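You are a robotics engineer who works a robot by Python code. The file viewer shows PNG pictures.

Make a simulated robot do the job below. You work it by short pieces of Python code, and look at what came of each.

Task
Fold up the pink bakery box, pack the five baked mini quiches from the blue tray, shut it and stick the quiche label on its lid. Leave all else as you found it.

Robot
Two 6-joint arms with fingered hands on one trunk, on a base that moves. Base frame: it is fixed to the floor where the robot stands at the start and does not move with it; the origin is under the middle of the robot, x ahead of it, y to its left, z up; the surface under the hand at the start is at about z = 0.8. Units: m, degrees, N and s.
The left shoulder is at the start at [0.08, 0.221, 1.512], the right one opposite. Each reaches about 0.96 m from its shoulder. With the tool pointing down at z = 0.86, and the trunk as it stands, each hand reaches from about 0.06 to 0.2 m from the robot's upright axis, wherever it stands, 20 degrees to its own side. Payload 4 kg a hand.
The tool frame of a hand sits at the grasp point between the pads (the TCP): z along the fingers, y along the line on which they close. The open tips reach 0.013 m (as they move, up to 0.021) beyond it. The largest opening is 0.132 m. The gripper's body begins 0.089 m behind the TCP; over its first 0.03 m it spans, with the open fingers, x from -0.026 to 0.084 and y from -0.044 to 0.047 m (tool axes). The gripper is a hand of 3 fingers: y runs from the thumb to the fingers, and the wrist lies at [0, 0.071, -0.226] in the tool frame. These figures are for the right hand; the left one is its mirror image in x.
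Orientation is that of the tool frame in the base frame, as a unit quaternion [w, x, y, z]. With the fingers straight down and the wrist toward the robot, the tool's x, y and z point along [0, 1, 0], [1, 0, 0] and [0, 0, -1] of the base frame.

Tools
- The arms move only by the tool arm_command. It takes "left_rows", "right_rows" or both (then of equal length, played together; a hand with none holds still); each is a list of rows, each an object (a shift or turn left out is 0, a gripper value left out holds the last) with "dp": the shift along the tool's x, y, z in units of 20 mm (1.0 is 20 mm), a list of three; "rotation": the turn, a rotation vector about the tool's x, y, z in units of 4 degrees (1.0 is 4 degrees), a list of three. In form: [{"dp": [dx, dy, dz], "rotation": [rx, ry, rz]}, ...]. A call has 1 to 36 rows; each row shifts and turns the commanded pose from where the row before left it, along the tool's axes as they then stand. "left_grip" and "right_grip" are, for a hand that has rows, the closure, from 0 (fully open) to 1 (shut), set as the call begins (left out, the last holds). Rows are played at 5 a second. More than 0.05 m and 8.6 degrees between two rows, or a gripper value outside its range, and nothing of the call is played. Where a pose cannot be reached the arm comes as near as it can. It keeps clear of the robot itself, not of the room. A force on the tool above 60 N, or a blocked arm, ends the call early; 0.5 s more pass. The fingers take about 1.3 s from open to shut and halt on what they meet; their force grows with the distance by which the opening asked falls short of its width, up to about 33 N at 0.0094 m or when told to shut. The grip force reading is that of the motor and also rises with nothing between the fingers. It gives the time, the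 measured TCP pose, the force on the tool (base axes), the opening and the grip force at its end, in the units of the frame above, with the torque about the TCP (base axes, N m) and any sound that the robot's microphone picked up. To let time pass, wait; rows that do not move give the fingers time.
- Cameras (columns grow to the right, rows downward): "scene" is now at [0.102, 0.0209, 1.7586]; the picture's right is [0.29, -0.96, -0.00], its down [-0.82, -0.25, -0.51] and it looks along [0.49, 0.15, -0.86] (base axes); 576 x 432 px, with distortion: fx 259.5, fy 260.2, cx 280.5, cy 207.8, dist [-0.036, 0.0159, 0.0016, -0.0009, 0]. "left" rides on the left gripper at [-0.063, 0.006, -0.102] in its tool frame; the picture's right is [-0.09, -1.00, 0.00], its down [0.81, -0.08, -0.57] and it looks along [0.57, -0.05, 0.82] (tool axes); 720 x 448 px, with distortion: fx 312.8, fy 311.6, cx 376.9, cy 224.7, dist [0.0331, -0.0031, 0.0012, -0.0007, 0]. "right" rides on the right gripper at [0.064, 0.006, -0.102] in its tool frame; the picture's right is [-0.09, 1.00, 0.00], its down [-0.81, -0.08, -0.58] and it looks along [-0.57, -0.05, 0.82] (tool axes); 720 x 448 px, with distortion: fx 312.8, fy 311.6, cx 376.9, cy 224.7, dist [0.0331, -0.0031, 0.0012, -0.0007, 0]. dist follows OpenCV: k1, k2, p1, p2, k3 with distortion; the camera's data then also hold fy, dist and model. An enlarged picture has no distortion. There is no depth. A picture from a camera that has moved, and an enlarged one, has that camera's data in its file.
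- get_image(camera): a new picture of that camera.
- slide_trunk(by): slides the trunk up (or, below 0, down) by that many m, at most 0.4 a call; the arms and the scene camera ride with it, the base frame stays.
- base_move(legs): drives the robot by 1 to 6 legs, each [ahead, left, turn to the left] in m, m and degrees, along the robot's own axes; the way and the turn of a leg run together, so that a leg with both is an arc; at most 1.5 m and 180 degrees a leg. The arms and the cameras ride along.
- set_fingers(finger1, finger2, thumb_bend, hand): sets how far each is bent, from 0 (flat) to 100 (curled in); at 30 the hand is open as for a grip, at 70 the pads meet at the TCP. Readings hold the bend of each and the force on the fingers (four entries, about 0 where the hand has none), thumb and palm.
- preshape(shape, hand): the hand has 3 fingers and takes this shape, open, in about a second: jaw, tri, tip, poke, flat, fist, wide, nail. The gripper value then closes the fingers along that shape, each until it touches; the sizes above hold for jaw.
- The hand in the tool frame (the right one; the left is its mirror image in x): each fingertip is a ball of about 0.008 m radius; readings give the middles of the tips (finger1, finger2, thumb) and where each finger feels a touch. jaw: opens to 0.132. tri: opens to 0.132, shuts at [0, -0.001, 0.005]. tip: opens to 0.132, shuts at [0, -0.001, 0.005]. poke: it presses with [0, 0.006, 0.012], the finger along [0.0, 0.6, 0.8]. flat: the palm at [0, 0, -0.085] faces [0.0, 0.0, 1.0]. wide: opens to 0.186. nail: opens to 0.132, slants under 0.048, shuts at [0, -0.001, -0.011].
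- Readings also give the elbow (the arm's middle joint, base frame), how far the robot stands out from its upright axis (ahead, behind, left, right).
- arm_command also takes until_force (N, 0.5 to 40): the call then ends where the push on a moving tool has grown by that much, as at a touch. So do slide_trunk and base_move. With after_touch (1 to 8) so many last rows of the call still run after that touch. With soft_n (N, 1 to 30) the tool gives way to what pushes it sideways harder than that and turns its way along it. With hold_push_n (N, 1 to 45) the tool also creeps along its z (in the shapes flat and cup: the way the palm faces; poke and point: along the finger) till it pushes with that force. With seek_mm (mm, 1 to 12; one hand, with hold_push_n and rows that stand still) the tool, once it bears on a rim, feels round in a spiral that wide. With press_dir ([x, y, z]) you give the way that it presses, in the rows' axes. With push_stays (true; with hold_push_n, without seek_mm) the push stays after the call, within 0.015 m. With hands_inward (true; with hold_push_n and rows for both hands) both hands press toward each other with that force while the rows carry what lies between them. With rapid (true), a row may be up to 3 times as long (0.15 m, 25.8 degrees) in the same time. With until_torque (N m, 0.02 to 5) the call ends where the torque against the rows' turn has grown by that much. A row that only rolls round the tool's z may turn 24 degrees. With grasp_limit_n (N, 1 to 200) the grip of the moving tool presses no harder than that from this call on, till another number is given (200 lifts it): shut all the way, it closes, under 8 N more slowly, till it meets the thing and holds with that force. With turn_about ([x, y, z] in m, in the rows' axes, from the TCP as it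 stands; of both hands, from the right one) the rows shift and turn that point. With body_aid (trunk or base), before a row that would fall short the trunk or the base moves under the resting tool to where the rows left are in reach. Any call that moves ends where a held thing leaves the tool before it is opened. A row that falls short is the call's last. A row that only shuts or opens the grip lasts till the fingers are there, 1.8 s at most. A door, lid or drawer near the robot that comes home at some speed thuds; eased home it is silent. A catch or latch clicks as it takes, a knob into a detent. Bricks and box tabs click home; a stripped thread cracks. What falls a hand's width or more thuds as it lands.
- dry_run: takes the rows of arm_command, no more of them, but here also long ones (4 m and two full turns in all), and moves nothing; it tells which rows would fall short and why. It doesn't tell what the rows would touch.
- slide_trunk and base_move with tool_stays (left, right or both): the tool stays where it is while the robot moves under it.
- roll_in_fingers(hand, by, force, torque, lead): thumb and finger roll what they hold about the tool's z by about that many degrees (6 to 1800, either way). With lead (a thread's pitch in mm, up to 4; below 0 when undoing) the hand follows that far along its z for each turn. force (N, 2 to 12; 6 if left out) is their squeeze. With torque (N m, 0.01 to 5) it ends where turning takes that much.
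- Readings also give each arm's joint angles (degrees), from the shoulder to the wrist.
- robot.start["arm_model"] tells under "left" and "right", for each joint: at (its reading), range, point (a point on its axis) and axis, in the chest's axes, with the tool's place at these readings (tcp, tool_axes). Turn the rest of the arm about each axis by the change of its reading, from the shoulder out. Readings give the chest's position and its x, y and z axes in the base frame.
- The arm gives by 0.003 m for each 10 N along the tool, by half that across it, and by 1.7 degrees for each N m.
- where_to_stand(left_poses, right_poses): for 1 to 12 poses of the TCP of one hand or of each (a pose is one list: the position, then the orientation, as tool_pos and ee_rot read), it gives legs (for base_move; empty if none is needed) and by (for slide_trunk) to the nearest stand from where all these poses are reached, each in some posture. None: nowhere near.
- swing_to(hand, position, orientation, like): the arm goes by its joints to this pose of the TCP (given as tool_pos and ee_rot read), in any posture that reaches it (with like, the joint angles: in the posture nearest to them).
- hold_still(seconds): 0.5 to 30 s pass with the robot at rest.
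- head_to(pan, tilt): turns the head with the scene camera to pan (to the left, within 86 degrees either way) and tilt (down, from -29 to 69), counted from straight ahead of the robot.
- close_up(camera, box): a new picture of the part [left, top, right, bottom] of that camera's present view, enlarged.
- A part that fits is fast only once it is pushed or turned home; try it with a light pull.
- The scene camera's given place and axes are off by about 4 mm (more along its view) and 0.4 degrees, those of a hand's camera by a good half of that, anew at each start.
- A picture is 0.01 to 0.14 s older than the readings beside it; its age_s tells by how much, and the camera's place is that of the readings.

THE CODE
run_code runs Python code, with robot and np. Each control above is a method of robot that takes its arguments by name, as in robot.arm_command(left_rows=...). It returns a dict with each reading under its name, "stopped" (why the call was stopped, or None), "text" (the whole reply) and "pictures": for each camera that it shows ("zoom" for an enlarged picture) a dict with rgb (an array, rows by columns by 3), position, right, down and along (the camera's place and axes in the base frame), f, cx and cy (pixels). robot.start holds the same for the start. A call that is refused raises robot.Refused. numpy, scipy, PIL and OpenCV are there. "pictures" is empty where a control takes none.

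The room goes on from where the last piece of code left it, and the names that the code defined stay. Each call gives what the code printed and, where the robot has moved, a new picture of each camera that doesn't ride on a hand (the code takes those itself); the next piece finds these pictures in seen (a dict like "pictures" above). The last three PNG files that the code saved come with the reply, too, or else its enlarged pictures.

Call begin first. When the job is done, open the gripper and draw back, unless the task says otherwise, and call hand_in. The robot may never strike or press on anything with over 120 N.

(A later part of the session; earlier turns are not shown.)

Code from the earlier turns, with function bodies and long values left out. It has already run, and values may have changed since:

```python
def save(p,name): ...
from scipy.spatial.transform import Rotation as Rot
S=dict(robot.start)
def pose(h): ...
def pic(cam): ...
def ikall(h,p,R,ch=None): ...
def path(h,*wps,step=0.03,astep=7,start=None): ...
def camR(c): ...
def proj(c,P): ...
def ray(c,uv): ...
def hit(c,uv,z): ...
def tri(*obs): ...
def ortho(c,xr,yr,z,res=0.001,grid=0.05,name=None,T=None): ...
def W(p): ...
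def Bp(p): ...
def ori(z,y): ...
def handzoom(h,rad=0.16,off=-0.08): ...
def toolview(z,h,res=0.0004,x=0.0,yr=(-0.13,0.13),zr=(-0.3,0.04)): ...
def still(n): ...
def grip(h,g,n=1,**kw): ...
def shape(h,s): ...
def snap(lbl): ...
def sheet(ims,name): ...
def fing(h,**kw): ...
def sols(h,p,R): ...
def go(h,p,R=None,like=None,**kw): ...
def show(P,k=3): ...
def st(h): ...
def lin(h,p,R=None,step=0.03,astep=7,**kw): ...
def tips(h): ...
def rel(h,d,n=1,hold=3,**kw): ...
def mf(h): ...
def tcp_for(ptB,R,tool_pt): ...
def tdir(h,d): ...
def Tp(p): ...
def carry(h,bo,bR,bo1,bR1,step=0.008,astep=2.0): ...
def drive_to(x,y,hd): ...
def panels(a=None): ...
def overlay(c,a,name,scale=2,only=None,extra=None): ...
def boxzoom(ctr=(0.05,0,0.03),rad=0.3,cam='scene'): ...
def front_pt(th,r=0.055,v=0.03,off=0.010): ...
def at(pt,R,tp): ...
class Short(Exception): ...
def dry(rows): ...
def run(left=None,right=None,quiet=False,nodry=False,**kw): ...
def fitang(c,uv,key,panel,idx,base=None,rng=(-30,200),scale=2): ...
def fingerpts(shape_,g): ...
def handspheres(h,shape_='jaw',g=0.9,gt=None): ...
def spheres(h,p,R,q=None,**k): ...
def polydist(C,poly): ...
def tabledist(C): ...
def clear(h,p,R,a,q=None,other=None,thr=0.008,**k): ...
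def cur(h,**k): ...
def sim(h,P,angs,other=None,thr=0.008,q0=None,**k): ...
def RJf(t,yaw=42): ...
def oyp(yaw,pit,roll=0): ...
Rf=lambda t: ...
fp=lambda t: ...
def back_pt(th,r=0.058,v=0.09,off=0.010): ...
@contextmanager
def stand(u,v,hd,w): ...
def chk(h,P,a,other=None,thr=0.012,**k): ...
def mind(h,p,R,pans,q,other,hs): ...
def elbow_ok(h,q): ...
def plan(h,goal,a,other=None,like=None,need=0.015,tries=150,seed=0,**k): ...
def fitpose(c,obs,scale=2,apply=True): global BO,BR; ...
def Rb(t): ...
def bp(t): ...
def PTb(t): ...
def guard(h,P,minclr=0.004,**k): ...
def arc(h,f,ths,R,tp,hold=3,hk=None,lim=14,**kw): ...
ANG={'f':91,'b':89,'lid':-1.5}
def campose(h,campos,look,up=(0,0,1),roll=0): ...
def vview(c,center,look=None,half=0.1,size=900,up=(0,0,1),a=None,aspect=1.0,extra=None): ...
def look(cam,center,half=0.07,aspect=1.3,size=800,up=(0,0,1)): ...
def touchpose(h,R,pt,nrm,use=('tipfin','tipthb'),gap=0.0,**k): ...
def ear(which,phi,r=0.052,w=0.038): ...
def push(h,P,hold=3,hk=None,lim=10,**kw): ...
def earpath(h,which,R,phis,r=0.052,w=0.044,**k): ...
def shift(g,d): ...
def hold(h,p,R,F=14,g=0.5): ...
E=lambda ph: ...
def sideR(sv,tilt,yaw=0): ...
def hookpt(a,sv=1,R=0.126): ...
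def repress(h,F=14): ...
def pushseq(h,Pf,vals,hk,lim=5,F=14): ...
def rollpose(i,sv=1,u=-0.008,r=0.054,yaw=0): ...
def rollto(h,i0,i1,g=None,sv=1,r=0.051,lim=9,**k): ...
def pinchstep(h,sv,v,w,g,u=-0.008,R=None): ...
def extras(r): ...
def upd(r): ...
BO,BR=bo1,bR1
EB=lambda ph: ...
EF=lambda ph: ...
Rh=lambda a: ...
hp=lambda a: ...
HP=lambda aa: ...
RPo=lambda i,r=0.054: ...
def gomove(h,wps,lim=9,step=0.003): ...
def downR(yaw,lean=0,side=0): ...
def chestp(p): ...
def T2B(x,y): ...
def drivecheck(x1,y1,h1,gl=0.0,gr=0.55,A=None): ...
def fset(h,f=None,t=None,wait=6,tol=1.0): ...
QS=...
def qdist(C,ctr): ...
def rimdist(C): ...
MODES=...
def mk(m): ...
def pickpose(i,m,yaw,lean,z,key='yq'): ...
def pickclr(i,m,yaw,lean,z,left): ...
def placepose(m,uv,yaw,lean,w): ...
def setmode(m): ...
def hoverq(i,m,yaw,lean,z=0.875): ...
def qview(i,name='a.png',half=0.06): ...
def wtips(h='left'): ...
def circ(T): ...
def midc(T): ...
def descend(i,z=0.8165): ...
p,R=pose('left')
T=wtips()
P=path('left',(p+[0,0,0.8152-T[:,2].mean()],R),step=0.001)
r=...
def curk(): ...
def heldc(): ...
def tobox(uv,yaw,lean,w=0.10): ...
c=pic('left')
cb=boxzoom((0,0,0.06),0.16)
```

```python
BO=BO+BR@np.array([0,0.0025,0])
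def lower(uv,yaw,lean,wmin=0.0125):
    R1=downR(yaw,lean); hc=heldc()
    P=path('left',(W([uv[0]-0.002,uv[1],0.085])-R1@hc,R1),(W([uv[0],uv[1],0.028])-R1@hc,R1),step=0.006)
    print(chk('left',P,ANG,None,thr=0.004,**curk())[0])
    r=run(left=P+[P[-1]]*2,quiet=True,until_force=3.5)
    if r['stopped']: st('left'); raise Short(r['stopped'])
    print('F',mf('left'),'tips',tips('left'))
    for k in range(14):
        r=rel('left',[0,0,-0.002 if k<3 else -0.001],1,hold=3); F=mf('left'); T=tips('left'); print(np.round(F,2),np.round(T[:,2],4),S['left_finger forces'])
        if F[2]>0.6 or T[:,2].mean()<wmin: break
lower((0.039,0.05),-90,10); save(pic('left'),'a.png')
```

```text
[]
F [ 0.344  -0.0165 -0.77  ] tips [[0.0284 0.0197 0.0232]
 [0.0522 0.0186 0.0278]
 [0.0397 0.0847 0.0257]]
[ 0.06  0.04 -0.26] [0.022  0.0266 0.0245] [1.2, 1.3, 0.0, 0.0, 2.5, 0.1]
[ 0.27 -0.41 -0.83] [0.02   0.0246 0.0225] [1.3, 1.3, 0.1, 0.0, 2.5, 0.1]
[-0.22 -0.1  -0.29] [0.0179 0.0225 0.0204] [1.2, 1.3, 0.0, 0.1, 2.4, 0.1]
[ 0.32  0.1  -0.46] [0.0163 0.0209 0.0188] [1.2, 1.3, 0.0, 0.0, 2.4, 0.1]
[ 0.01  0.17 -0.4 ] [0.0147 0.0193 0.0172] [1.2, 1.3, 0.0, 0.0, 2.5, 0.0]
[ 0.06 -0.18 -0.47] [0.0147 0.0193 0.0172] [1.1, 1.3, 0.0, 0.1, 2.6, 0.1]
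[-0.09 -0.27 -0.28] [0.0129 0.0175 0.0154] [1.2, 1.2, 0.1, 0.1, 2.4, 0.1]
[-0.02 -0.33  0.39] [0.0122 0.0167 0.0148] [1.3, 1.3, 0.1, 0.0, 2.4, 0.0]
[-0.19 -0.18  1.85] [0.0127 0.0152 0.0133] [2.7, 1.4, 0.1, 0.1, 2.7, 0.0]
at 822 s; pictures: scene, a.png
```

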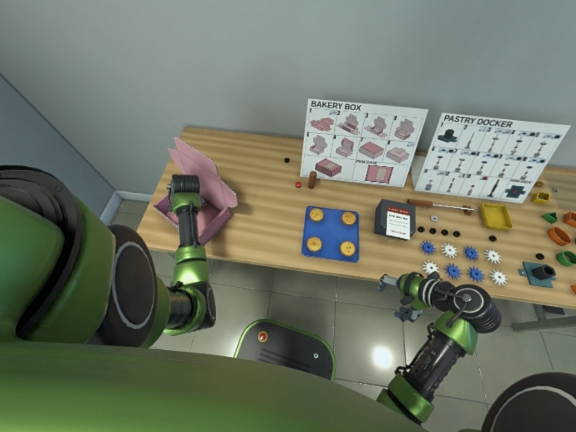

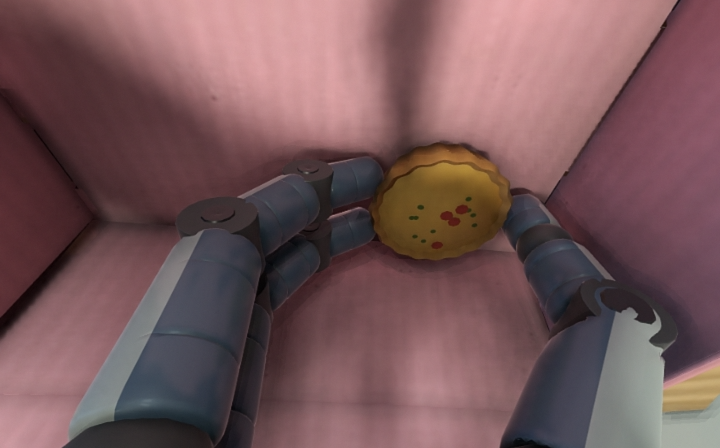

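```python
def release(m,up=0.0015):
    rel('left',[0,0,up],1)
    if m=='a': fset('left',65,None); sv=1
    elif m=='b': fset('left',None,65); sv=-1
    p,R=pose('left')
    P=path('left',(p+BR@np.array([0,sv*0.003,0.001]),R),(p+BR@np.array([0,sv*0.003,0.02]),R),step=0.003)
    r=run(left=P,quiet=True,until_force=4); 
    if r['stopped']: raise Short(r['stopped'])
    p,R=pose('left'); b=Bp(p)
    P=path('left',(W([b[0]-0.006,b[1]-sv*0.004,0.06]),R),(W([min(b[0]-0.015,0.01),b[1]-sv*0.01,0.115]),R),step=0.015)
    run(left=P+[P[-1]],quiet=True); st('left')
release('a'); c=pic('left'); overlay(c,ANG,'a.png',scale=1.6)
ortho(c,(-0.1,0.1),(-0.13,0.13),0.021,res=0.0003,grid=0.02,name='b.png',T=(BO,BR));
```

```text
bend [70.0, 70.0, 39.0] tips y [ 0.0081  0.0092 -0.0592] z [0.0044 0.0043 0.0051] ff [1.2, 0.4, 0.1, 0.0, 1.0, 0.0] [[-0.0128, 0.0037, 0.0073], [0.0103, 0.0023, 0.0017], [-0.0004, -0.051, -0.0002]] None
left B [0.0116 0.0173 0.1177] z [ 0.1774  0.0081 -0.9841] y [ 0.0051 -1.     -0.0073] F [-0.092  -0.0392 -0.1   ] w 0.0527 J [33.4, 0.3, 0.0, 111.8, -17.4, -74.4, -139.8] ff [0.5, 0.4, 0.2, 0.0, 0.9, 0.0]
at 828 s; pictures: scene, a.png, b.png
```

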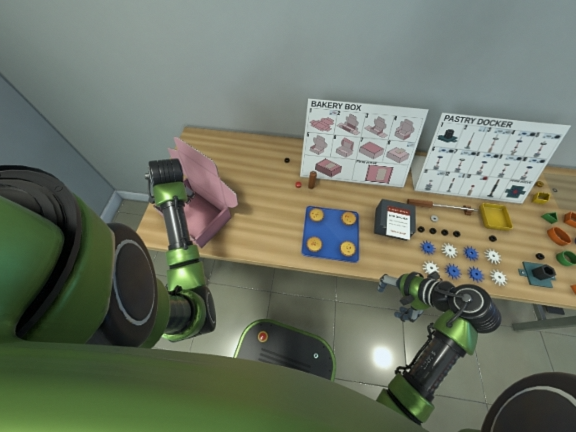

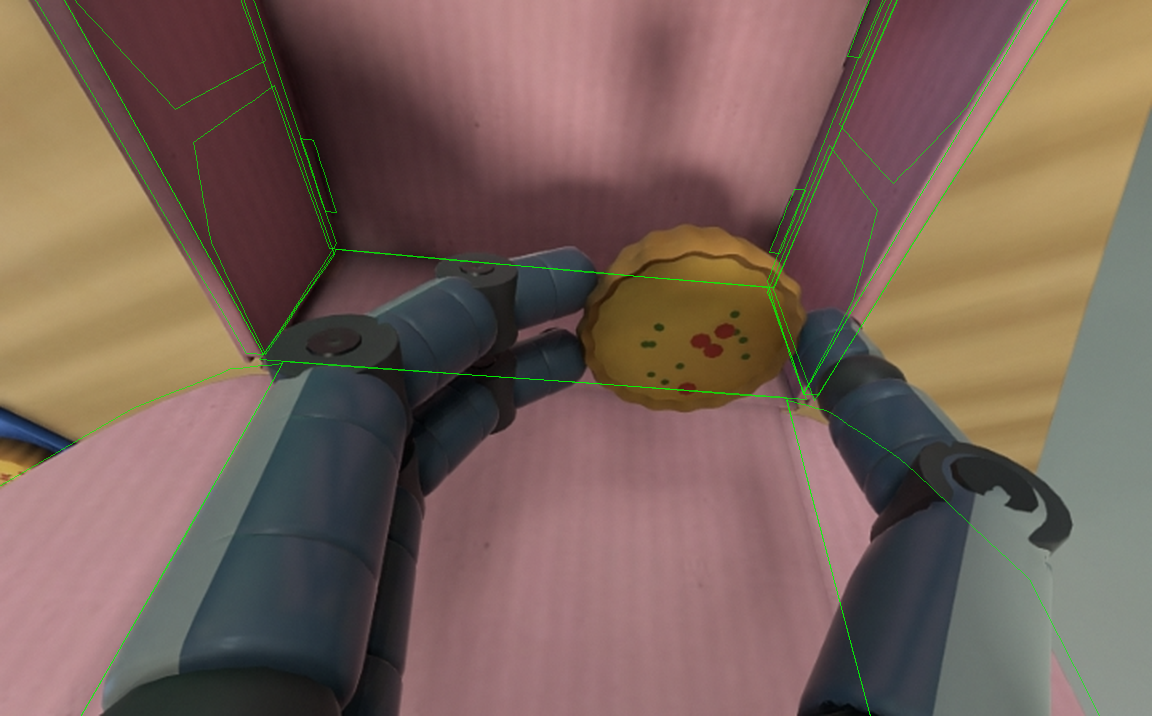

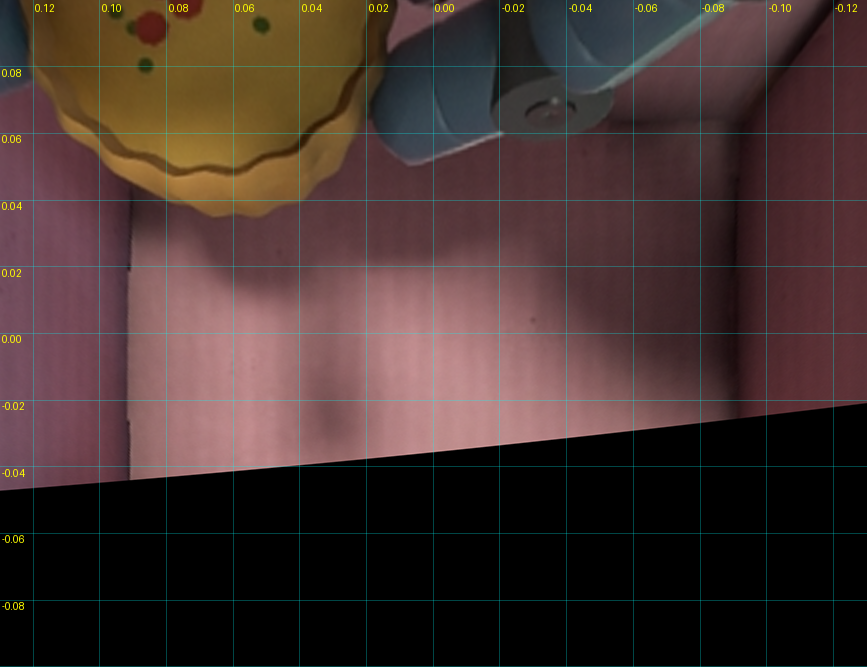

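```python
print(S['left_bend'],S['left_finger forces'])
r=fset('left',73,None)
def lower(uv,yaw,lean,wlow=0.0135):
    R1=downR(yaw,lean); hc=heldc()
    P=path('left',(W([uv[0]-0.002,uv[1],0.085])-R1@hc,R1),(W([uv[0],uv[1],0.028])-R1@hc,R1),step=0.006)
    print(chk('left',P,ANG,None,thr=0.004,**curk())[0])
    r=run(left=P+[P[-1]]*2,quiet=True,until_force=3.5)
    if r['stopped']: st('left'); raise Short(r['stopped'])
    for k in range(14):
        T=tips('left'); dz=min(0.003,max(0.001,T[:,2].min()-wlow-0.002))
        r=rel('left',[0,0,-dz],1,hold=3); F=mf('left'); T=tips('left'); print(np.round(F,2),np.round(T[:,2],4),S['left_finger forces'])
        if F[2]>0.5 or T[:,2].min()<wlow: break
    print(T)
lower((0.039,0.05),-90,10)
r=upd(robot.arm_command(left_rows=still(1),grasp_limit_n=10))
r=fset('left',64,None); save(pic('left'),'a.png')
```

```text
[70.0, 70.0, 39.0] [0.5, 0.4, 0.2, 0.0, 0.9, 0.0]
bend [72.0, 72.0, 38.0] tips y [ 0.0049  0.0054 -0.0613] z [0.0026 0.0038 0.005 ] ff [1.0, 1.5, 0.1, 0.0, 2.4, 0.0] [[-0.0093, -0.0008, 0.0025], [0.01, -0.0017, 0.0021], [0.0007, -0.0542, -0.0003]] None
[]
[-0.11 -0.03 -0.61] [0.0216 0.0246 0.0215] [0.9, 1.5, 0.0, 0.1, 2.4, 0.1]
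[-0.17 -0.28 -0.43] [0.0194 0.0224 0.0193] [1.0, 1.5, 0.0, 0.0, 2.4, 0.1]
[ 0.55  0.29 -0.56] [0.0149 0.0179 0.0148] [1.0, 1.5, 0.0, 0.1, 2.4, 0.0]
[-0.29  0.04 -0.14] [0.0143 0.0173 0.0142] [1.0, 1.6, 0.0, 0.0, 2.3, 0.0]
[ 0.32 -0.05  0.82] [0.0131 0.0161 0.0131] [1.0, 1.5, 0.0, 0.0, 2.3, 0.0]
[[0.0252 0.0176 0.0131]
 [0.049  0.0173 0.0161]
 [0.037  0.0839 0.0131]]
bend [64.0, 65.0, 39.0] tips y [ 0.018   0.0163 -0.0608] z [0.0054 0.0043 0.0037] ff [2.9, 0.0, 0.1, 0.1, 0.0, 0.0] [[-0.0154, 0.0169, 0.0139], None, None] None
at 842 s; pictures: scene, a.png
```

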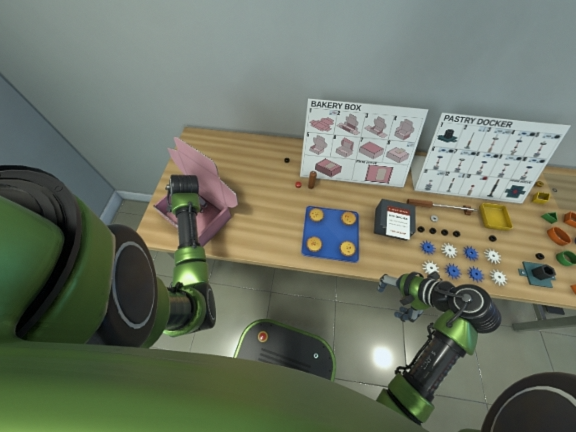

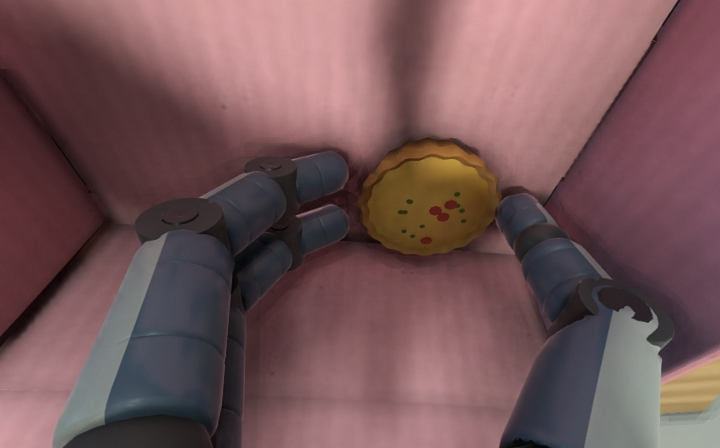

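```python
def liftout(sv):
    p,R=pose('left')
    P=path('left',(p+BR@np.array([0,0,0.004]),R),(p+BR@np.array([0,sv*0.001,0.02]),R),step=0.003)
    r=run(left=P,quiet=True); print('ff',S['left_finger forces'])
    if max(S['left_finger forces'])>0.35: raise Short('still touching')
    p,R=pose('left'); b=Bp(p)
    P=path('left',(W([b[0]-0.004,b[1]-sv*0.002,0.06]),R),(W([min(b[0]-0.015,0.0),b[1]-sv*0.01,0.115]),R),step=0.015)
    run(left=P+[P[-1]],quiet=True); st('left')
    c=pic('left'); overlay(c,ANG,'a.png',scale=1.6)
    ortho(c,(-0.1,0.1),(-0.13,0.13),0.021,res=0.0003,grid=0.02,name='b.png',T=(BO,BR))
liftout(1)
```

```text
ff [0.0, 0.0, 0.1, 0.0, 0.0, 0.0]
left B [0.0004 0.015  0.1139] z [ 0.1703  0.0027 -0.9854] y [ 0.005  -1.     -0.0018] F [ 0.276   0.1176 -0.4   ] w 0.0636 J [34.5, -0.8, 0.0, 112.5, -16.8, -74.0, -140.7] ff [0.0, 0.0, 0.0, 0.0, 0.0, 0.1]
at 846 s; pictures: scene, a.png, b.png
```

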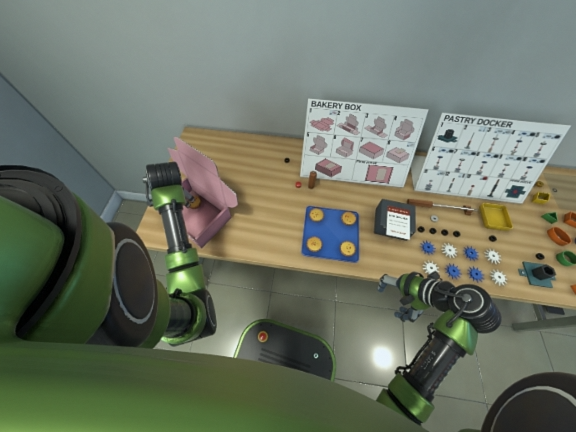

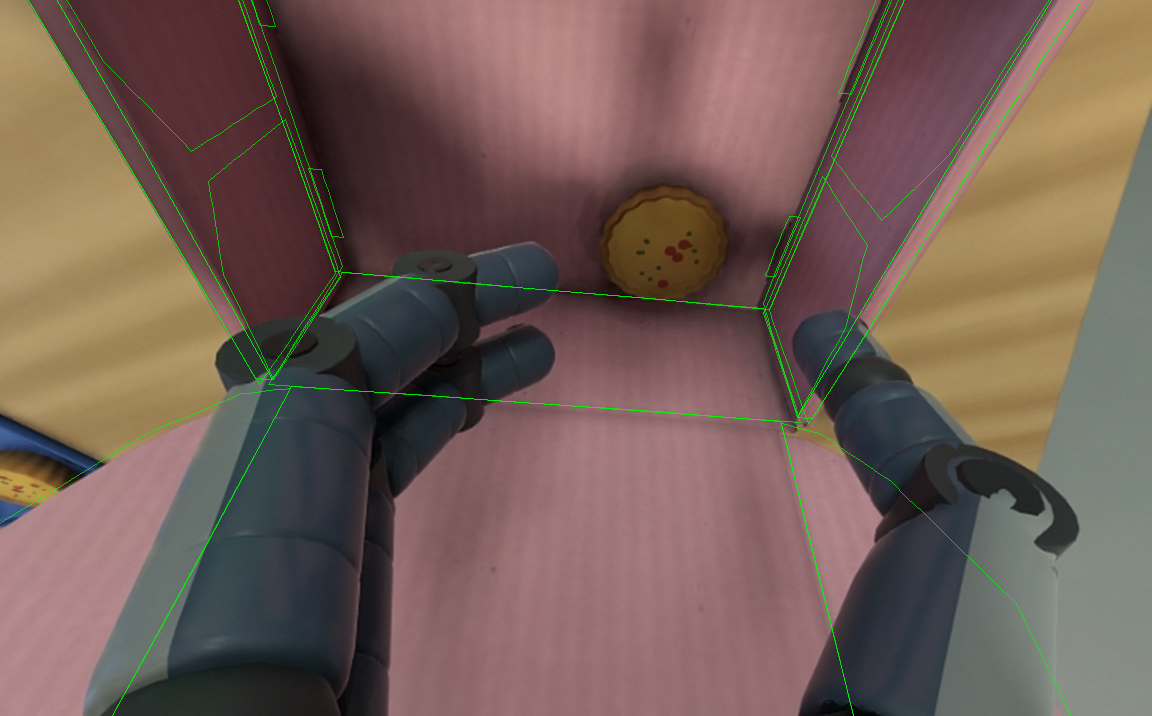

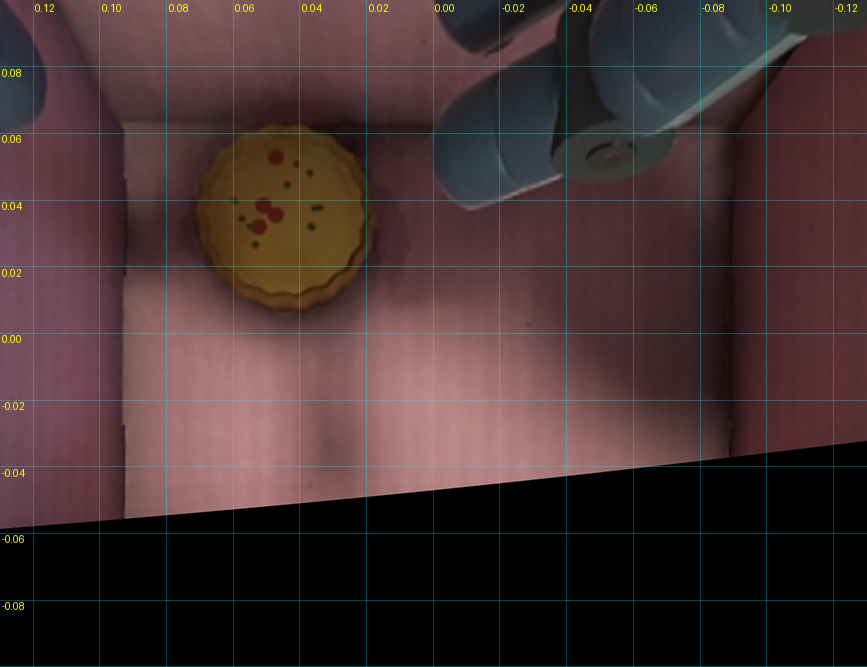

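```python
def nudge(q0,q1,sv,lean=10):
    "slide a quiche from q0 to q1 toward wall sv"
    R=downR(-90,lean)
    if sv>0: fset('left',63,36.5); yh=-0.0275; y0=-0.0225
    else: fset('left',36.5,63); yh=0.029; y0=0.0225
    f=lambda q,y,w:(W([q[0],q[1],w])-R@np.array([0,y,0.0048]),R)
    P=path('left',f([q0[0]-0.003,q0[1]],y0,0.09),step=0.02); run(left=P+[P[-1]],quiet=True)
    P=path('left',f(q0,y0,0.03),step=0.006)+path('left',f(q0,y0,0.0175),step=0.003,start=f(q0,y0,0.03))
    print(chk('left',P,ANG,None,thr=0.004,**curk())[0])
    r=run(left=P+[P[-1]]*2,quiet=True,until_force=3.5)
    if r['stopped']: st('left'); raise Short(r['stopped'])
    print(tips('left'))
    if sv>0: fset('left',68,None)
    else: fset('left',None,68)
    P=path('left',f(q1,yh,0.0175),step=0.002); r=run(left=P+[P[-1]]*2,quiet=True,until_force=3.5); print(r['stopped'],tips('left'),S['left_finger forces'])
    if sv>0: fset('left',71.5,None); print(tips('left')); fset('left',65,None)
    else: fset('left',None,72); print(tips('left')); fset('left',None,65)
    liftout(sv)
r=upd(robot.arm_command(left_rows=still(1),grasp_limit_n=4))
nudge((0.0365,0.0445),(0.043,0.0535),1)
```

```text
bend [63.0, 63.0, 36.0] tips y [ 0.0192  0.0195 -0.0655] z [0.0047 0.0052 0.0043] ff [0.0, 0.0, 0.0, 0.1, 0.0, 0.0] None None
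[]
[[0.0224 0.0021 0.0139]
 [0.0474 0.0016 0.0177]
 [0.0346 0.0867 0.0164]]
bend [68.0, 68.0, 36.0] tips y [ 0.0113  0.0119 -0.0655] z [0.0038 0.0047 0.0043] ff [0.0, 0.1, 0.0, 0.0, 0.0, 0.0] None None
None [[0.0294 0.0138 0.0162]
 [0.0524 0.0138 0.0202]
 [0.0403 0.0912 0.0186]] [0.1, 0.1, 0.0, 0.1, 0.1, 0.0]
bend [71.0, 71.0, 36.0] tips y [ 0.0057  0.0058 -0.0652] z [0.004  0.0034 0.005 ] ff [0.2, 0.1, 0.0, 0.1, 0.1, 0.1] None None
[[0.0292 0.02   0.0171]
 [0.0527 0.02   0.0217]
 [0.0404 0.091  0.018 ]]
bend [65.0, 65.0, 36.0] tips y [ 0.0161  0.0164 -0.0652] z [0.0052 0.0052 0.005 ] ff [0.0, 0.0, 0.0, 0.0, 0.1, 0.1] None None
ff [0.0, 0.0, 0.1, 0.1, 0.4, 0.0]
Traceback (most recent call last):
  File "code147", line 21, in <module>
    nudge((0.0365,0.0445),(0.043,0.0535),1)
    ~~~~~^^^^^^^^^^^^^^^^^^^^^^^^^^^^^^^^^^
  File "code147", line 19, in nudge
    liftout(sv)
    ~~~~~~~^^^^
  File "code146", line 6, in liftout
    if max(S['left_finger forces'])>0.35: raise Short('still touching')
                                          ^^^^^^^^^^^^^^^^^^^^^^^^^^^^^
Short: still touching
at 863 s; pictures: scene
```

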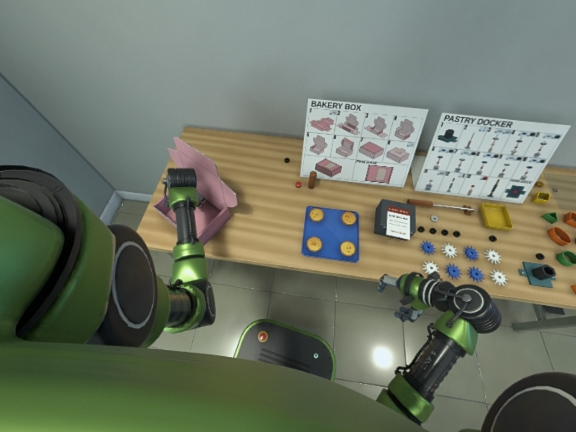

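```python
print(tips('left')); rel('left',[0,-0.004,0.002],1); print(S['left_finger forces'])
liftout(1)
```

```text
[[0.0299 0.011  0.0359]
 [0.0532 0.0108 0.0399]
 [0.0402 0.0918 0.038 ]]
[0.0, 0.0, 0.0, 0.0, 0.0, 0.0]
ff [0.1, 0.0, 0.0, 0.0, 0.1, 0.1]
left B [-0.0008  0.0144  0.1152] z [ 0.1708  0.0005 -0.9853] y [ 0.0025 -1.     -0.0001] F [ 1.0752 -0.7376 -0.2   ] w 0.0669 J [34.7, -1.0, 0.0, 113.0, -16.6, -74.4, -141.1] ff [0.1, 0.0, 0.0, 0.0, 0.0, 0.0]
at 867 s; pictures: scene, a.png, b.png
```

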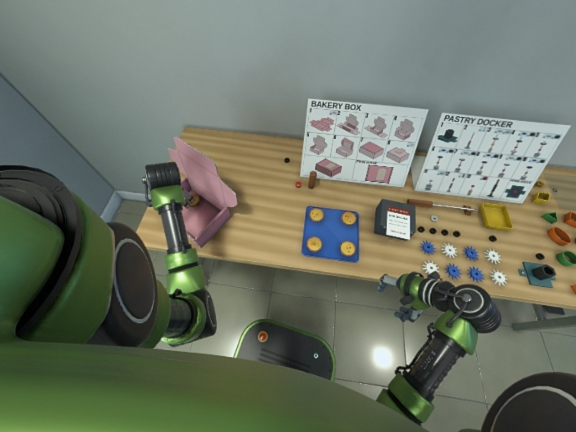

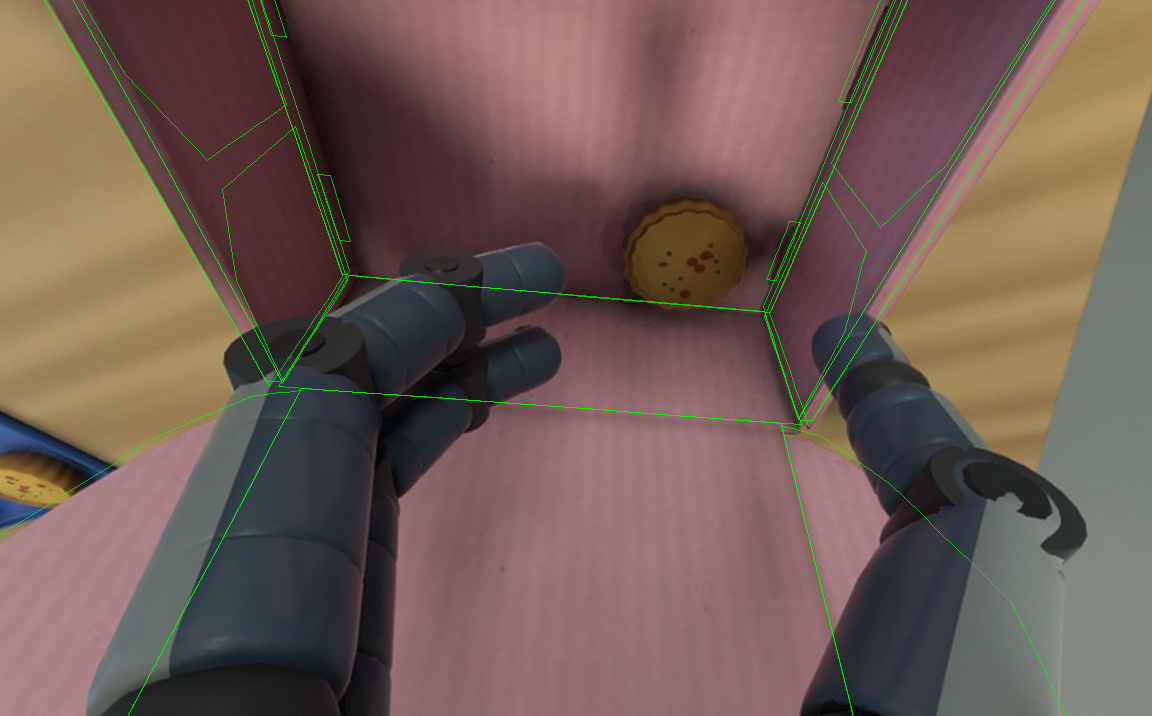

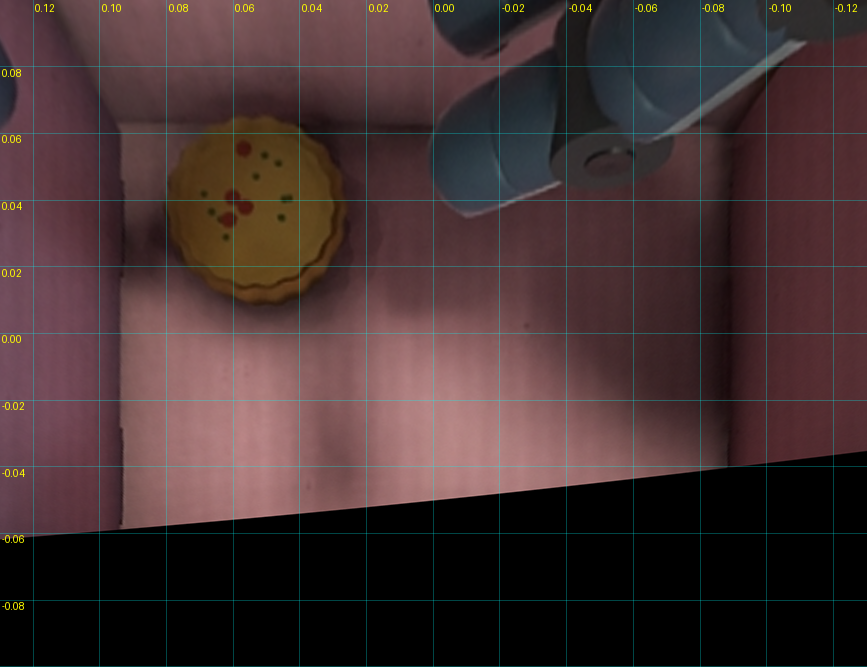

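```python
INBOX=[(0.039,0.053)]
MODES['b'].update(t=63); MODES['a'].update(f=63)
def totray(i,m,yaw,lean,z=0.875):
    p,R=pose('left'); p1,R1=pickpose(i,m,yaw,lean,z); Rm=Rot.from_matrix(R1@R.T).as_rotvec(); Rt=lambda t:Rot.from_rotvec(Rm*t).as_matrix()@R
    P=path('left',(W([-0.02,-0.08,0.125]),R),(W([-0.02,-0.22,0.13]),Rt(0.25)),(W([0.09,-0.36,0.13]),Rt(0.65)),(np.r_[p1[:2],0.915],R1),(p1,R1),step=0.035)
    bad,q=chk('left',P,ANG,cur('right',g=0.55),thr=0.008,**curk()); print(bad,q)
    if bad: raise Short('path')
    run(left=P+[P[-1]]*2,quiet=True); setmode(m); st('left'); qview(i); save(pic('left'),'b.png')
totray(0,'b',-110,10)
```

```text
[] [ -24.5082   14.8181    0.       86.9967  -36.2811  -82.568  -102.5603]
bend [39.0, 39.0, 64.0] tips y [ 0.059   0.0585 -0.0194] z [0.0048 0.0047 0.0058] ff [0.0, 0.1, 0.0, 0.1, 0.0, 0.1] None None
[39.0, 39.0, 64.0] fingers
left B [ 0.2761 -0.3409  0.0812] z [ 0.1671 -0.0568 -0.9843] y [-0.336  -0.9419 -0.0027] F [0.356  0.6952 0.4   ] w 0.0644 J [-24.7, 13.7, 0.0, 88.9, -36.6, -83.0, -102.4] ff [0.0, 0.0, 0.0, 0.0, 0.0, 0.0]
at 875 s; pictures: scene, a.png, b.png
```

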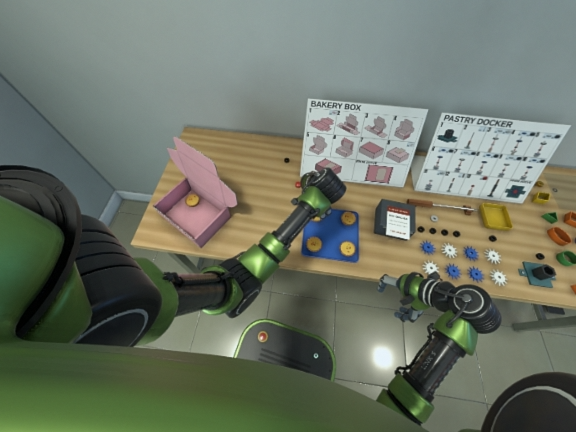

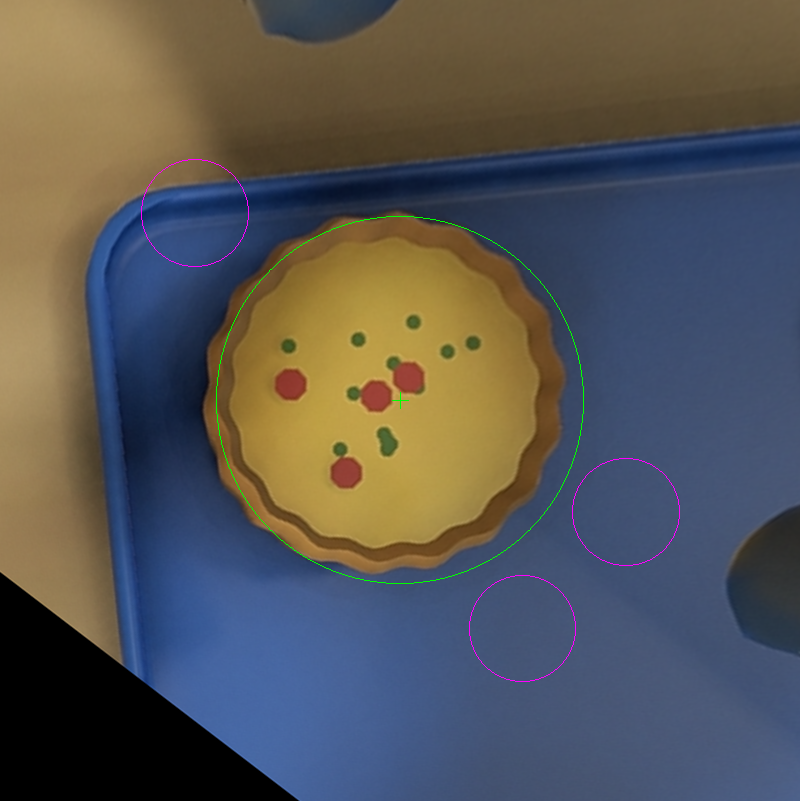

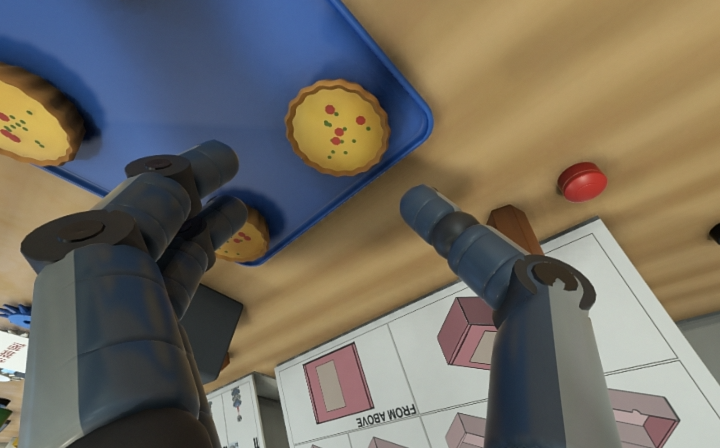

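```python
def descend(i,z=0.8172):
    T=wtips(); c,rad=midc(T); p,R=pose('left'); d=np.r_[QS[i]-c,0.845-T[:,2].mean()]
    P=path('left',(p+d,R),step=0.012); run(left=P+[P[-1]]*2,quiet=True)
    T=wtips(); c,rad=midc(T); p,R=pose('left'); print('centre err',QS[i]-c,'gap',rad-0.035)
    d=np.r_[QS[i]-c,0]*0.7; P=path('left',(p+d+[0,0,-0.004],R),(p+d+[0,0,z-T[:,2].mean()],R),step=0.002)
    r=run(left=P+[P[-1]]*3,quiet=True,until_force=3.0); print(r['stopped']); T=wtips(); print(T,midc(T),S['left_finger forces'],S['left_mean force'])
def closeq(m):
    for f in(68,70,71.5,73,74):
        r=fset('left',f,None) if m=='a' else fset('left',None,f)
        if S['left_finger forces'][4]>2.0: break
    print(wtips(),S['left_grip_force'])
QS[0]=QS[0]+[0.001,0.002]; descend(0); closeq('b'); save(pic('left'),'b.png')
```

```text
centre err [0.0014 0.0025] gap 0.004999275860302736
None
[[0.634  0.1556 0.8145]
 [0.6515 0.14   0.8189]
 [0.6965 0.2045 0.8161]] (array([0.669 , 0.1755]), np.float64(0.039999599101446986)) [0.0, 0.1, 0.0, 0.0, 0.1, 0.0] [-0.04, -0.15, 0.2]
bend [39.0, 39.0, 69.0] tips y [ 0.059   0.0585 -0.0119] z [0.0048 0.0047 0.0049] ff [0.0, 0.0, 0.0, 0.1, 0.2, 0.0] None None
bend [39.0, 39.0, 70.0] tips y [ 0.059   0.0595 -0.0091] z [0.0048 0.0044 0.0039] ff [0.0, 0.6, 0.0, 0.0, 0.6, 0.0] [None, [0.0117, 0.0527, 0.0025], [0.0012, -0.0011, 0.0017]] None
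bend [39.0, 38.0, 71.0] tips y [ 0.059   0.0618 -0.0066] z [0.0048 0.0055 0.0034] ff [0.1, 1.2, 0.1, 0.0, 1.2, 0.0] [None, [0.011, 0.0535, 0.0022], [0.0016, 0.0006, 0.0023]] None
bend [39.0, 37.0, 74.0] tips y [ 0.0599  0.0626 -0.0051] z [0.005  0.0049 0.0024] ff [0.6, 1.8, 0.0, 0.0, 2.5, 0.0] [[-0.0079, 0.0543, 0.0004], [0.0115, 0.0556, 0.002], [0.0024, 0.0017, 0.0001]] None
[[0.6336 0.1547 0.8143]
 [0.6492 0.1366 0.8186]
 [0.6853 0.1954 0.8189]] 1.8
at 886 s; pictures: scene, b.png
```

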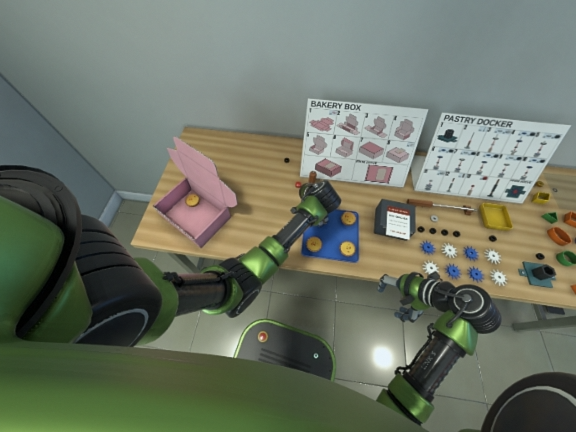

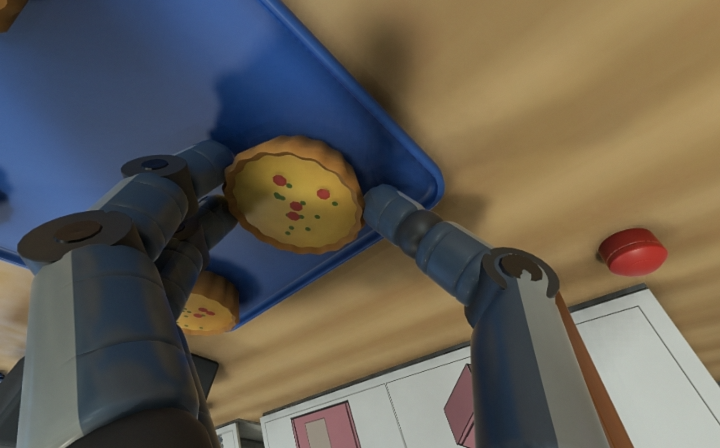

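```python
def testlift():
    p,R=pose('left'); P=path('left',(p+[0,0,0.012],R),step=0.003); run(left=P+[P[-1]]*4,quiet=True); print('ff',S['left_finger forces'],S['left_mean force']); save(pic('left'),'b.png')
    if S['left_finger forces'][4]<1.5: raise Short('weak hold')
testlift(); tobox((0.038,-0.048),-90,10)
c=pic('left'); overlay(c,ANG,'a.png',scale=1.6)
```

```text
ff [0.5, 2.0, 0.1, 0.0, 2.4, 0.0] [0.12, 0.04, -0.37]
ff [0.7, 1.9, 0.1, 0.1, 2.5, 0.1]
[] [  26.8874   -1.0913    0.      110.6529  -21.279   -74.4152 -133.2784]
left B [ 0.0371 -0.0144  0.1073] z [ 0.1712 -0.0016 -0.9852] y [ 0.0004 -1.      0.0017] F [0.7104 0.6288 0.5   ] w 0.0505 J [27.2, -0.8, 0.0, 111.6, -21.0, -75.4, -134.0] ff [0.5, 2.0, 0.1, 0.0, 2.3, 0.1]
at 896 s; pictures: scene, b.png, a.png
```

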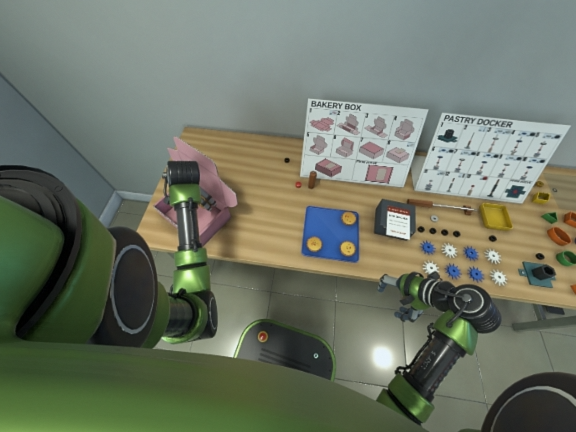

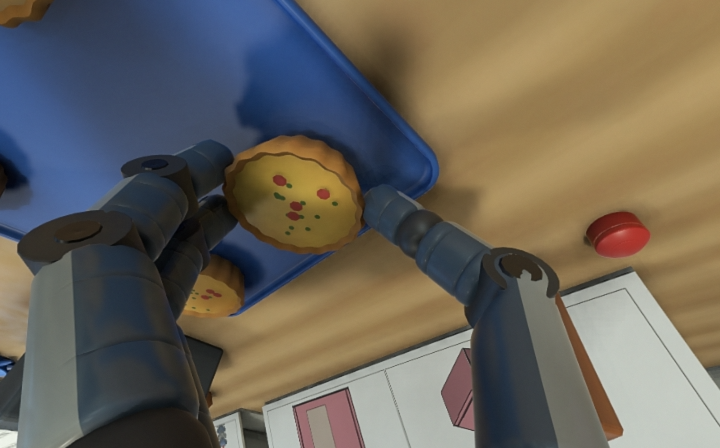

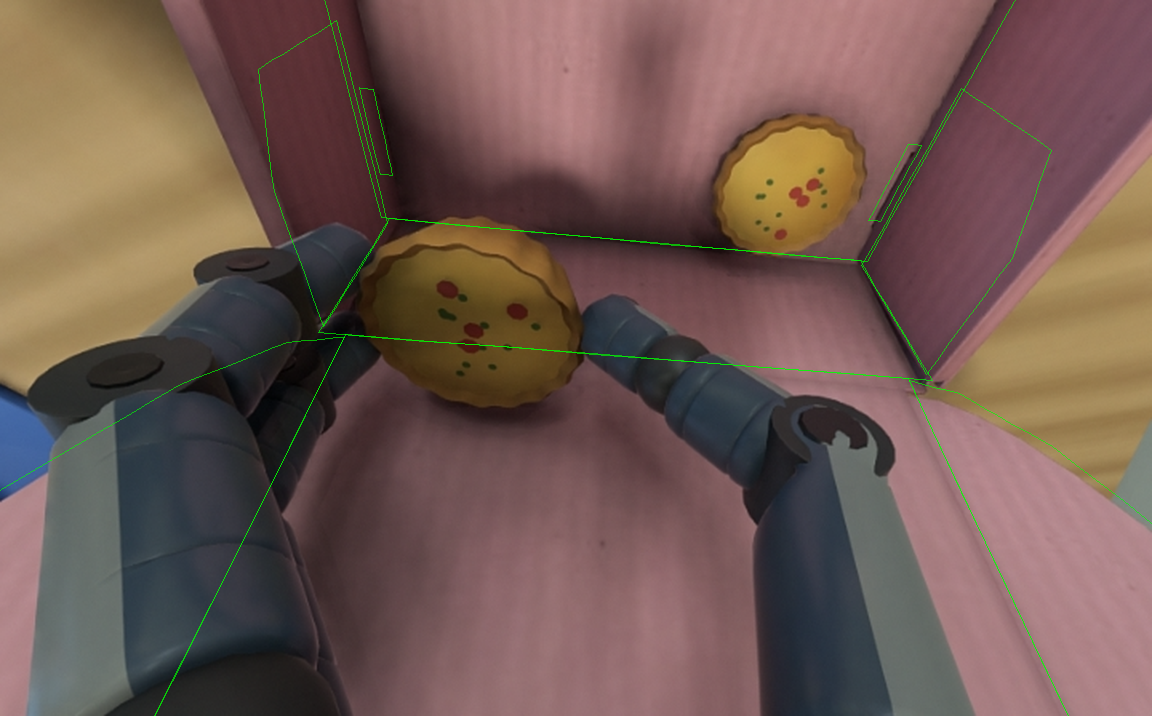

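```python
BO=BO+BR@np.array([0,0.0018,0]); INBOX=[(0.039,0.051)]
lower((0.0405,-0.052),-90,10,wlow=0.014)
r=upd(robot.arm_command(left_rows=still(1),grasp_limit_n=8))
r=fset('left',None,64); save(pic('left'),'c.png')
if max(S['left_finger forces'][1],S['left_finger forces'][4])<0.35: liftout(-1)
```

```text
[]
[-0.12  0.68  0.01] [0.0215 0.0258 0.026 ] [0.3, 2.6, 0.1, 0.0, 2.5, 0.1]
[ 0.1  0.2 -0.2] [0.0177 0.0221 0.0224] [0.4, 2.1, 0.0, 0.0, 2.4, 0.0]
[-0.5  -0.08 -0.38] [0.0164 0.0208 0.0211] [0.4, 2.1, 0.0, 0.0, 2.4, 0.1]
[-0.31 -0.09 -0.08] [0.0148 0.0192 0.0195] [0.3, 2.1, 0.0, 0.0, 2.5, 0.0]
[-0.47 -0.04 -0.08] [0.0137 0.0181 0.0184] [0.4, 2.2, 0.0, 0.0, 2.4, 0.1]
[[ 0.0284 -0.0847  0.0137]
 [ 0.0521 -0.0874  0.0181]
 [ 0.0386 -0.0197  0.0184]]
bend [39.0, 38.0, 65.0] tips y [ 0.0589  0.0607 -0.0173] z [0.0054 0.0051 0.004 ] ff [0.0, 0.1, 0.0, 0.0, 0.1, 0.0] None None
ff [0.0, 0.3, 0.0, 0.0, 0.1, 0.0]
left B [ 0.0021 -0.0155  0.1177] z [ 0.1766  0.0017 -0.9843] y [ 0.0026 -1.     -0.0013] F [0.6184 0.5896 0.1   ] w 0.064 J [31.7, -4.2, 0.0, 116.6, -18.2, -75.2, -138.4] ff [0.1, 0.1, 0.0, 0.0, 0.0, 0.0]
at 911 s; pictures: scene, c.png, a.png, b.png
```

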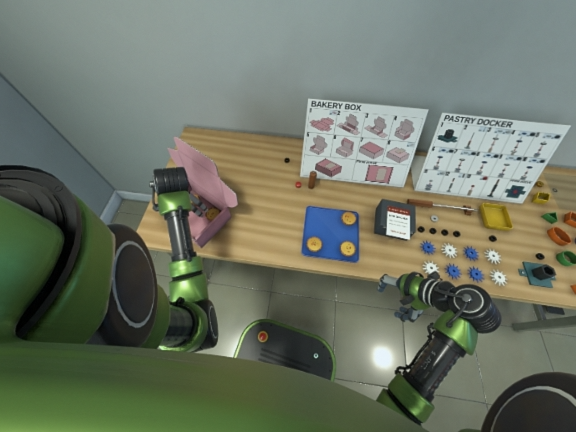

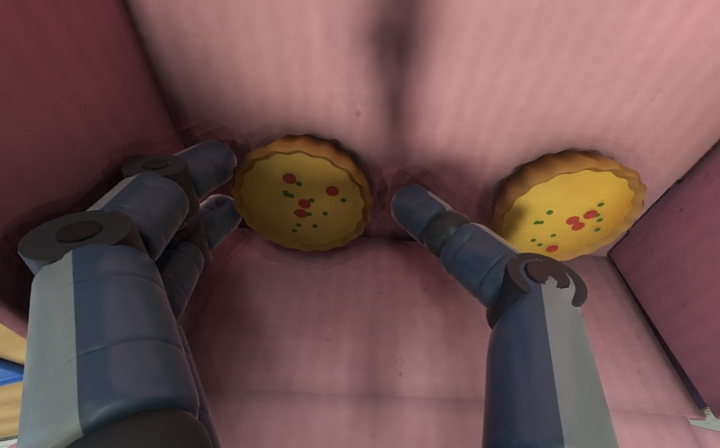

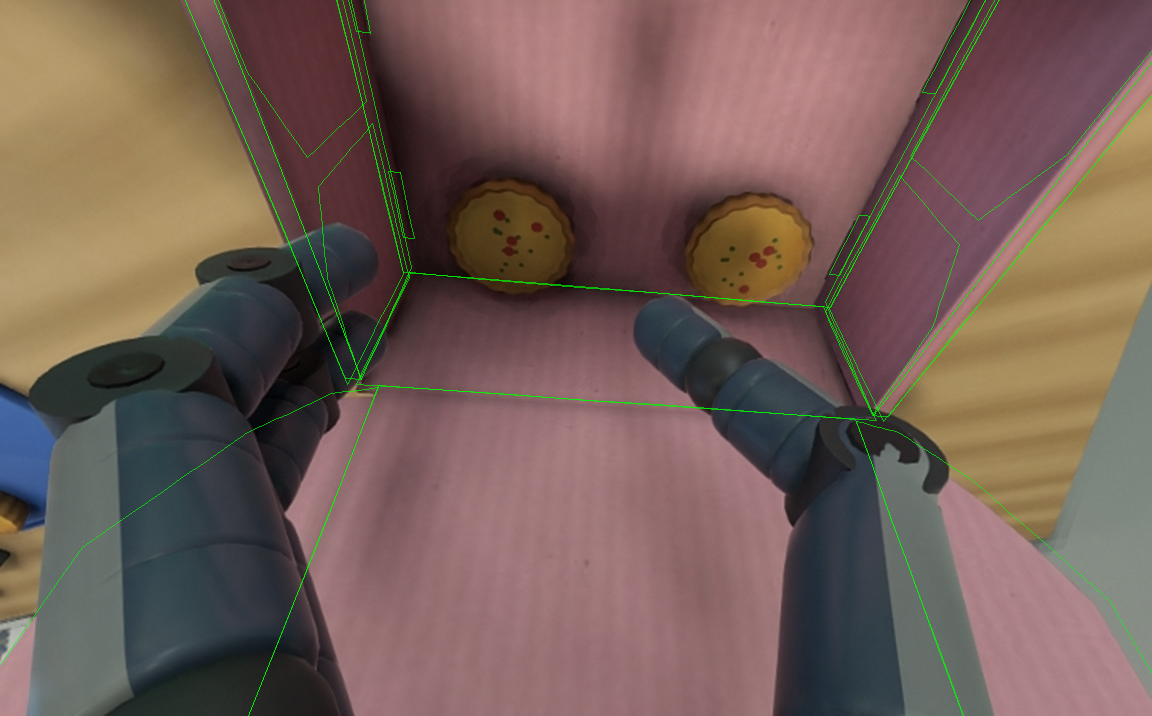

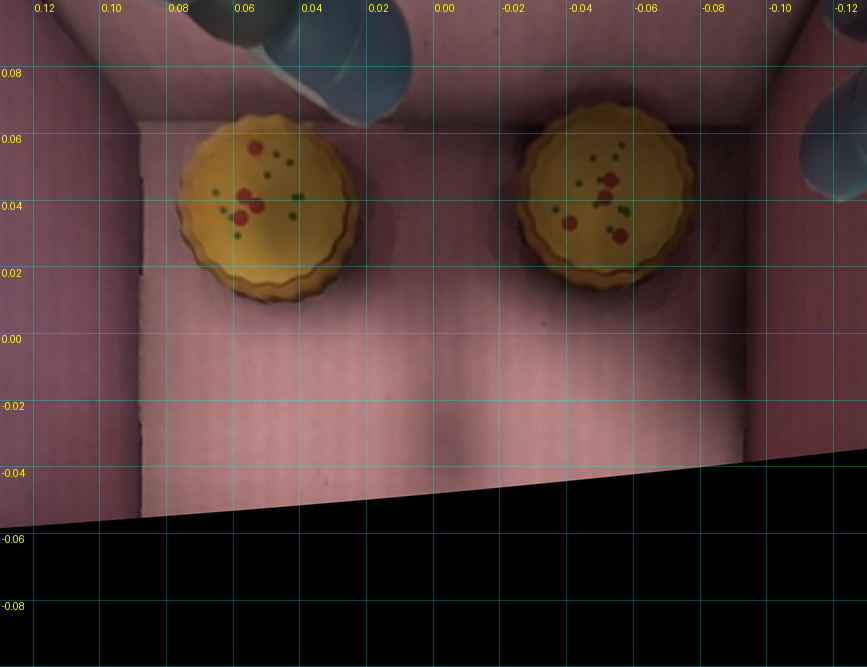

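```python
BO=BO+BR@np.array([0,-0.001,0]); INBOX=[(0.039,0.051),(0.042,-0.051)]
q0=np.array(S['left_joint angles'],float)
for i,left in((3,[1,4]),(4,[1]),(1,[])):
  for m in 'ab':
    out=[]
    for yaw in(-90,-105,-120,-135,-150,-160,-170,-178):
        p,R=pickpose(i,m,yaw,0,0.8175); ss=[s for s in ikall('left',p,R) if s[5]<0 and s[6]<0]
        out.append((yaw,float(pickclr(i,m,yaw,0,0.8175,left)[0]),np.round(ss[0][5:]).astype(int).tolist() if ss else None))
    print(i,m,out)
```

```text
3 a [(-90, 1.6, [-106, -77]), (-105, 1.4, [-98, -89]), (-120, 1.1, [-89, -101]), (-135, 1.3, [-79, -114]), (-150, 1.1, [-70, -128]), (-160, 1.2, [-65, -140]), (-170, 1.3, [-61, -153]), (-178, 1.2, [-58, -164])]
3 b [(-90, 2.6, [-104, -81]), (-105, 0.6, [-94, -93]), (-120, 0.4, [-85, -105]), (-135, 0.6, [-76, -118]), (-150, 0.3, [-68, -132]), (-160, 0.5, [-63, -143]), (-170, 0.6, [-60, -155]), (-178, 0.5, [-58, -165])]
4 a [(-90, 1.1, [-105, -65]), (-105, 1.6, [-98, -78]), (-120, 1.1, [-90, -91]), (-135, 1.2, [-82, -104]), (-150, 1.1, [-73, -118]), (-160, 1.1, [-68, -128]), (-170, 1.2, [-63, -140]), (-178, 1.1, [-60, -150])]
4 b [(-90, 0.3, [-104, -70]), (-105, 0.8, [-96, -82]), (-120, 0.3, [-87, -94]), (-135, 0.5, [-78, -107]), (-150, 0.3, [-70, -121]), (-160, 0.4, [-65, -131]), (-170, 0.5, [-60, -142]), (-178, 0.4, [-57, -152])]
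1 a [(-90, 1.1, None), (-105, 1.4, [-83, -78]), (-120, 1.5, [-77, -93]), (-135, 1.5, [-70, -108]), (-150, 1.9, [-63, -124]), (-160, 1.8, [-58, -136]), (-170, 1.4, [-54, -149]), (-178, 1.3, [-52, -161])]
1 b [(-90, 0.3, [-87, -68]), (-105, 0.6, [-81, -82]), (-120, 2.5, [-74, -95]), (-135, 2.2, [-66, -109]), (-150, 2.4, [-58, -125]), (-160, 2.3, [-53, -137]), (-170, 2.1, [-50, -150]), (-178, 2.2, [-48, -161])]
at 911 s; pictures: none, as the robot has not moved
```

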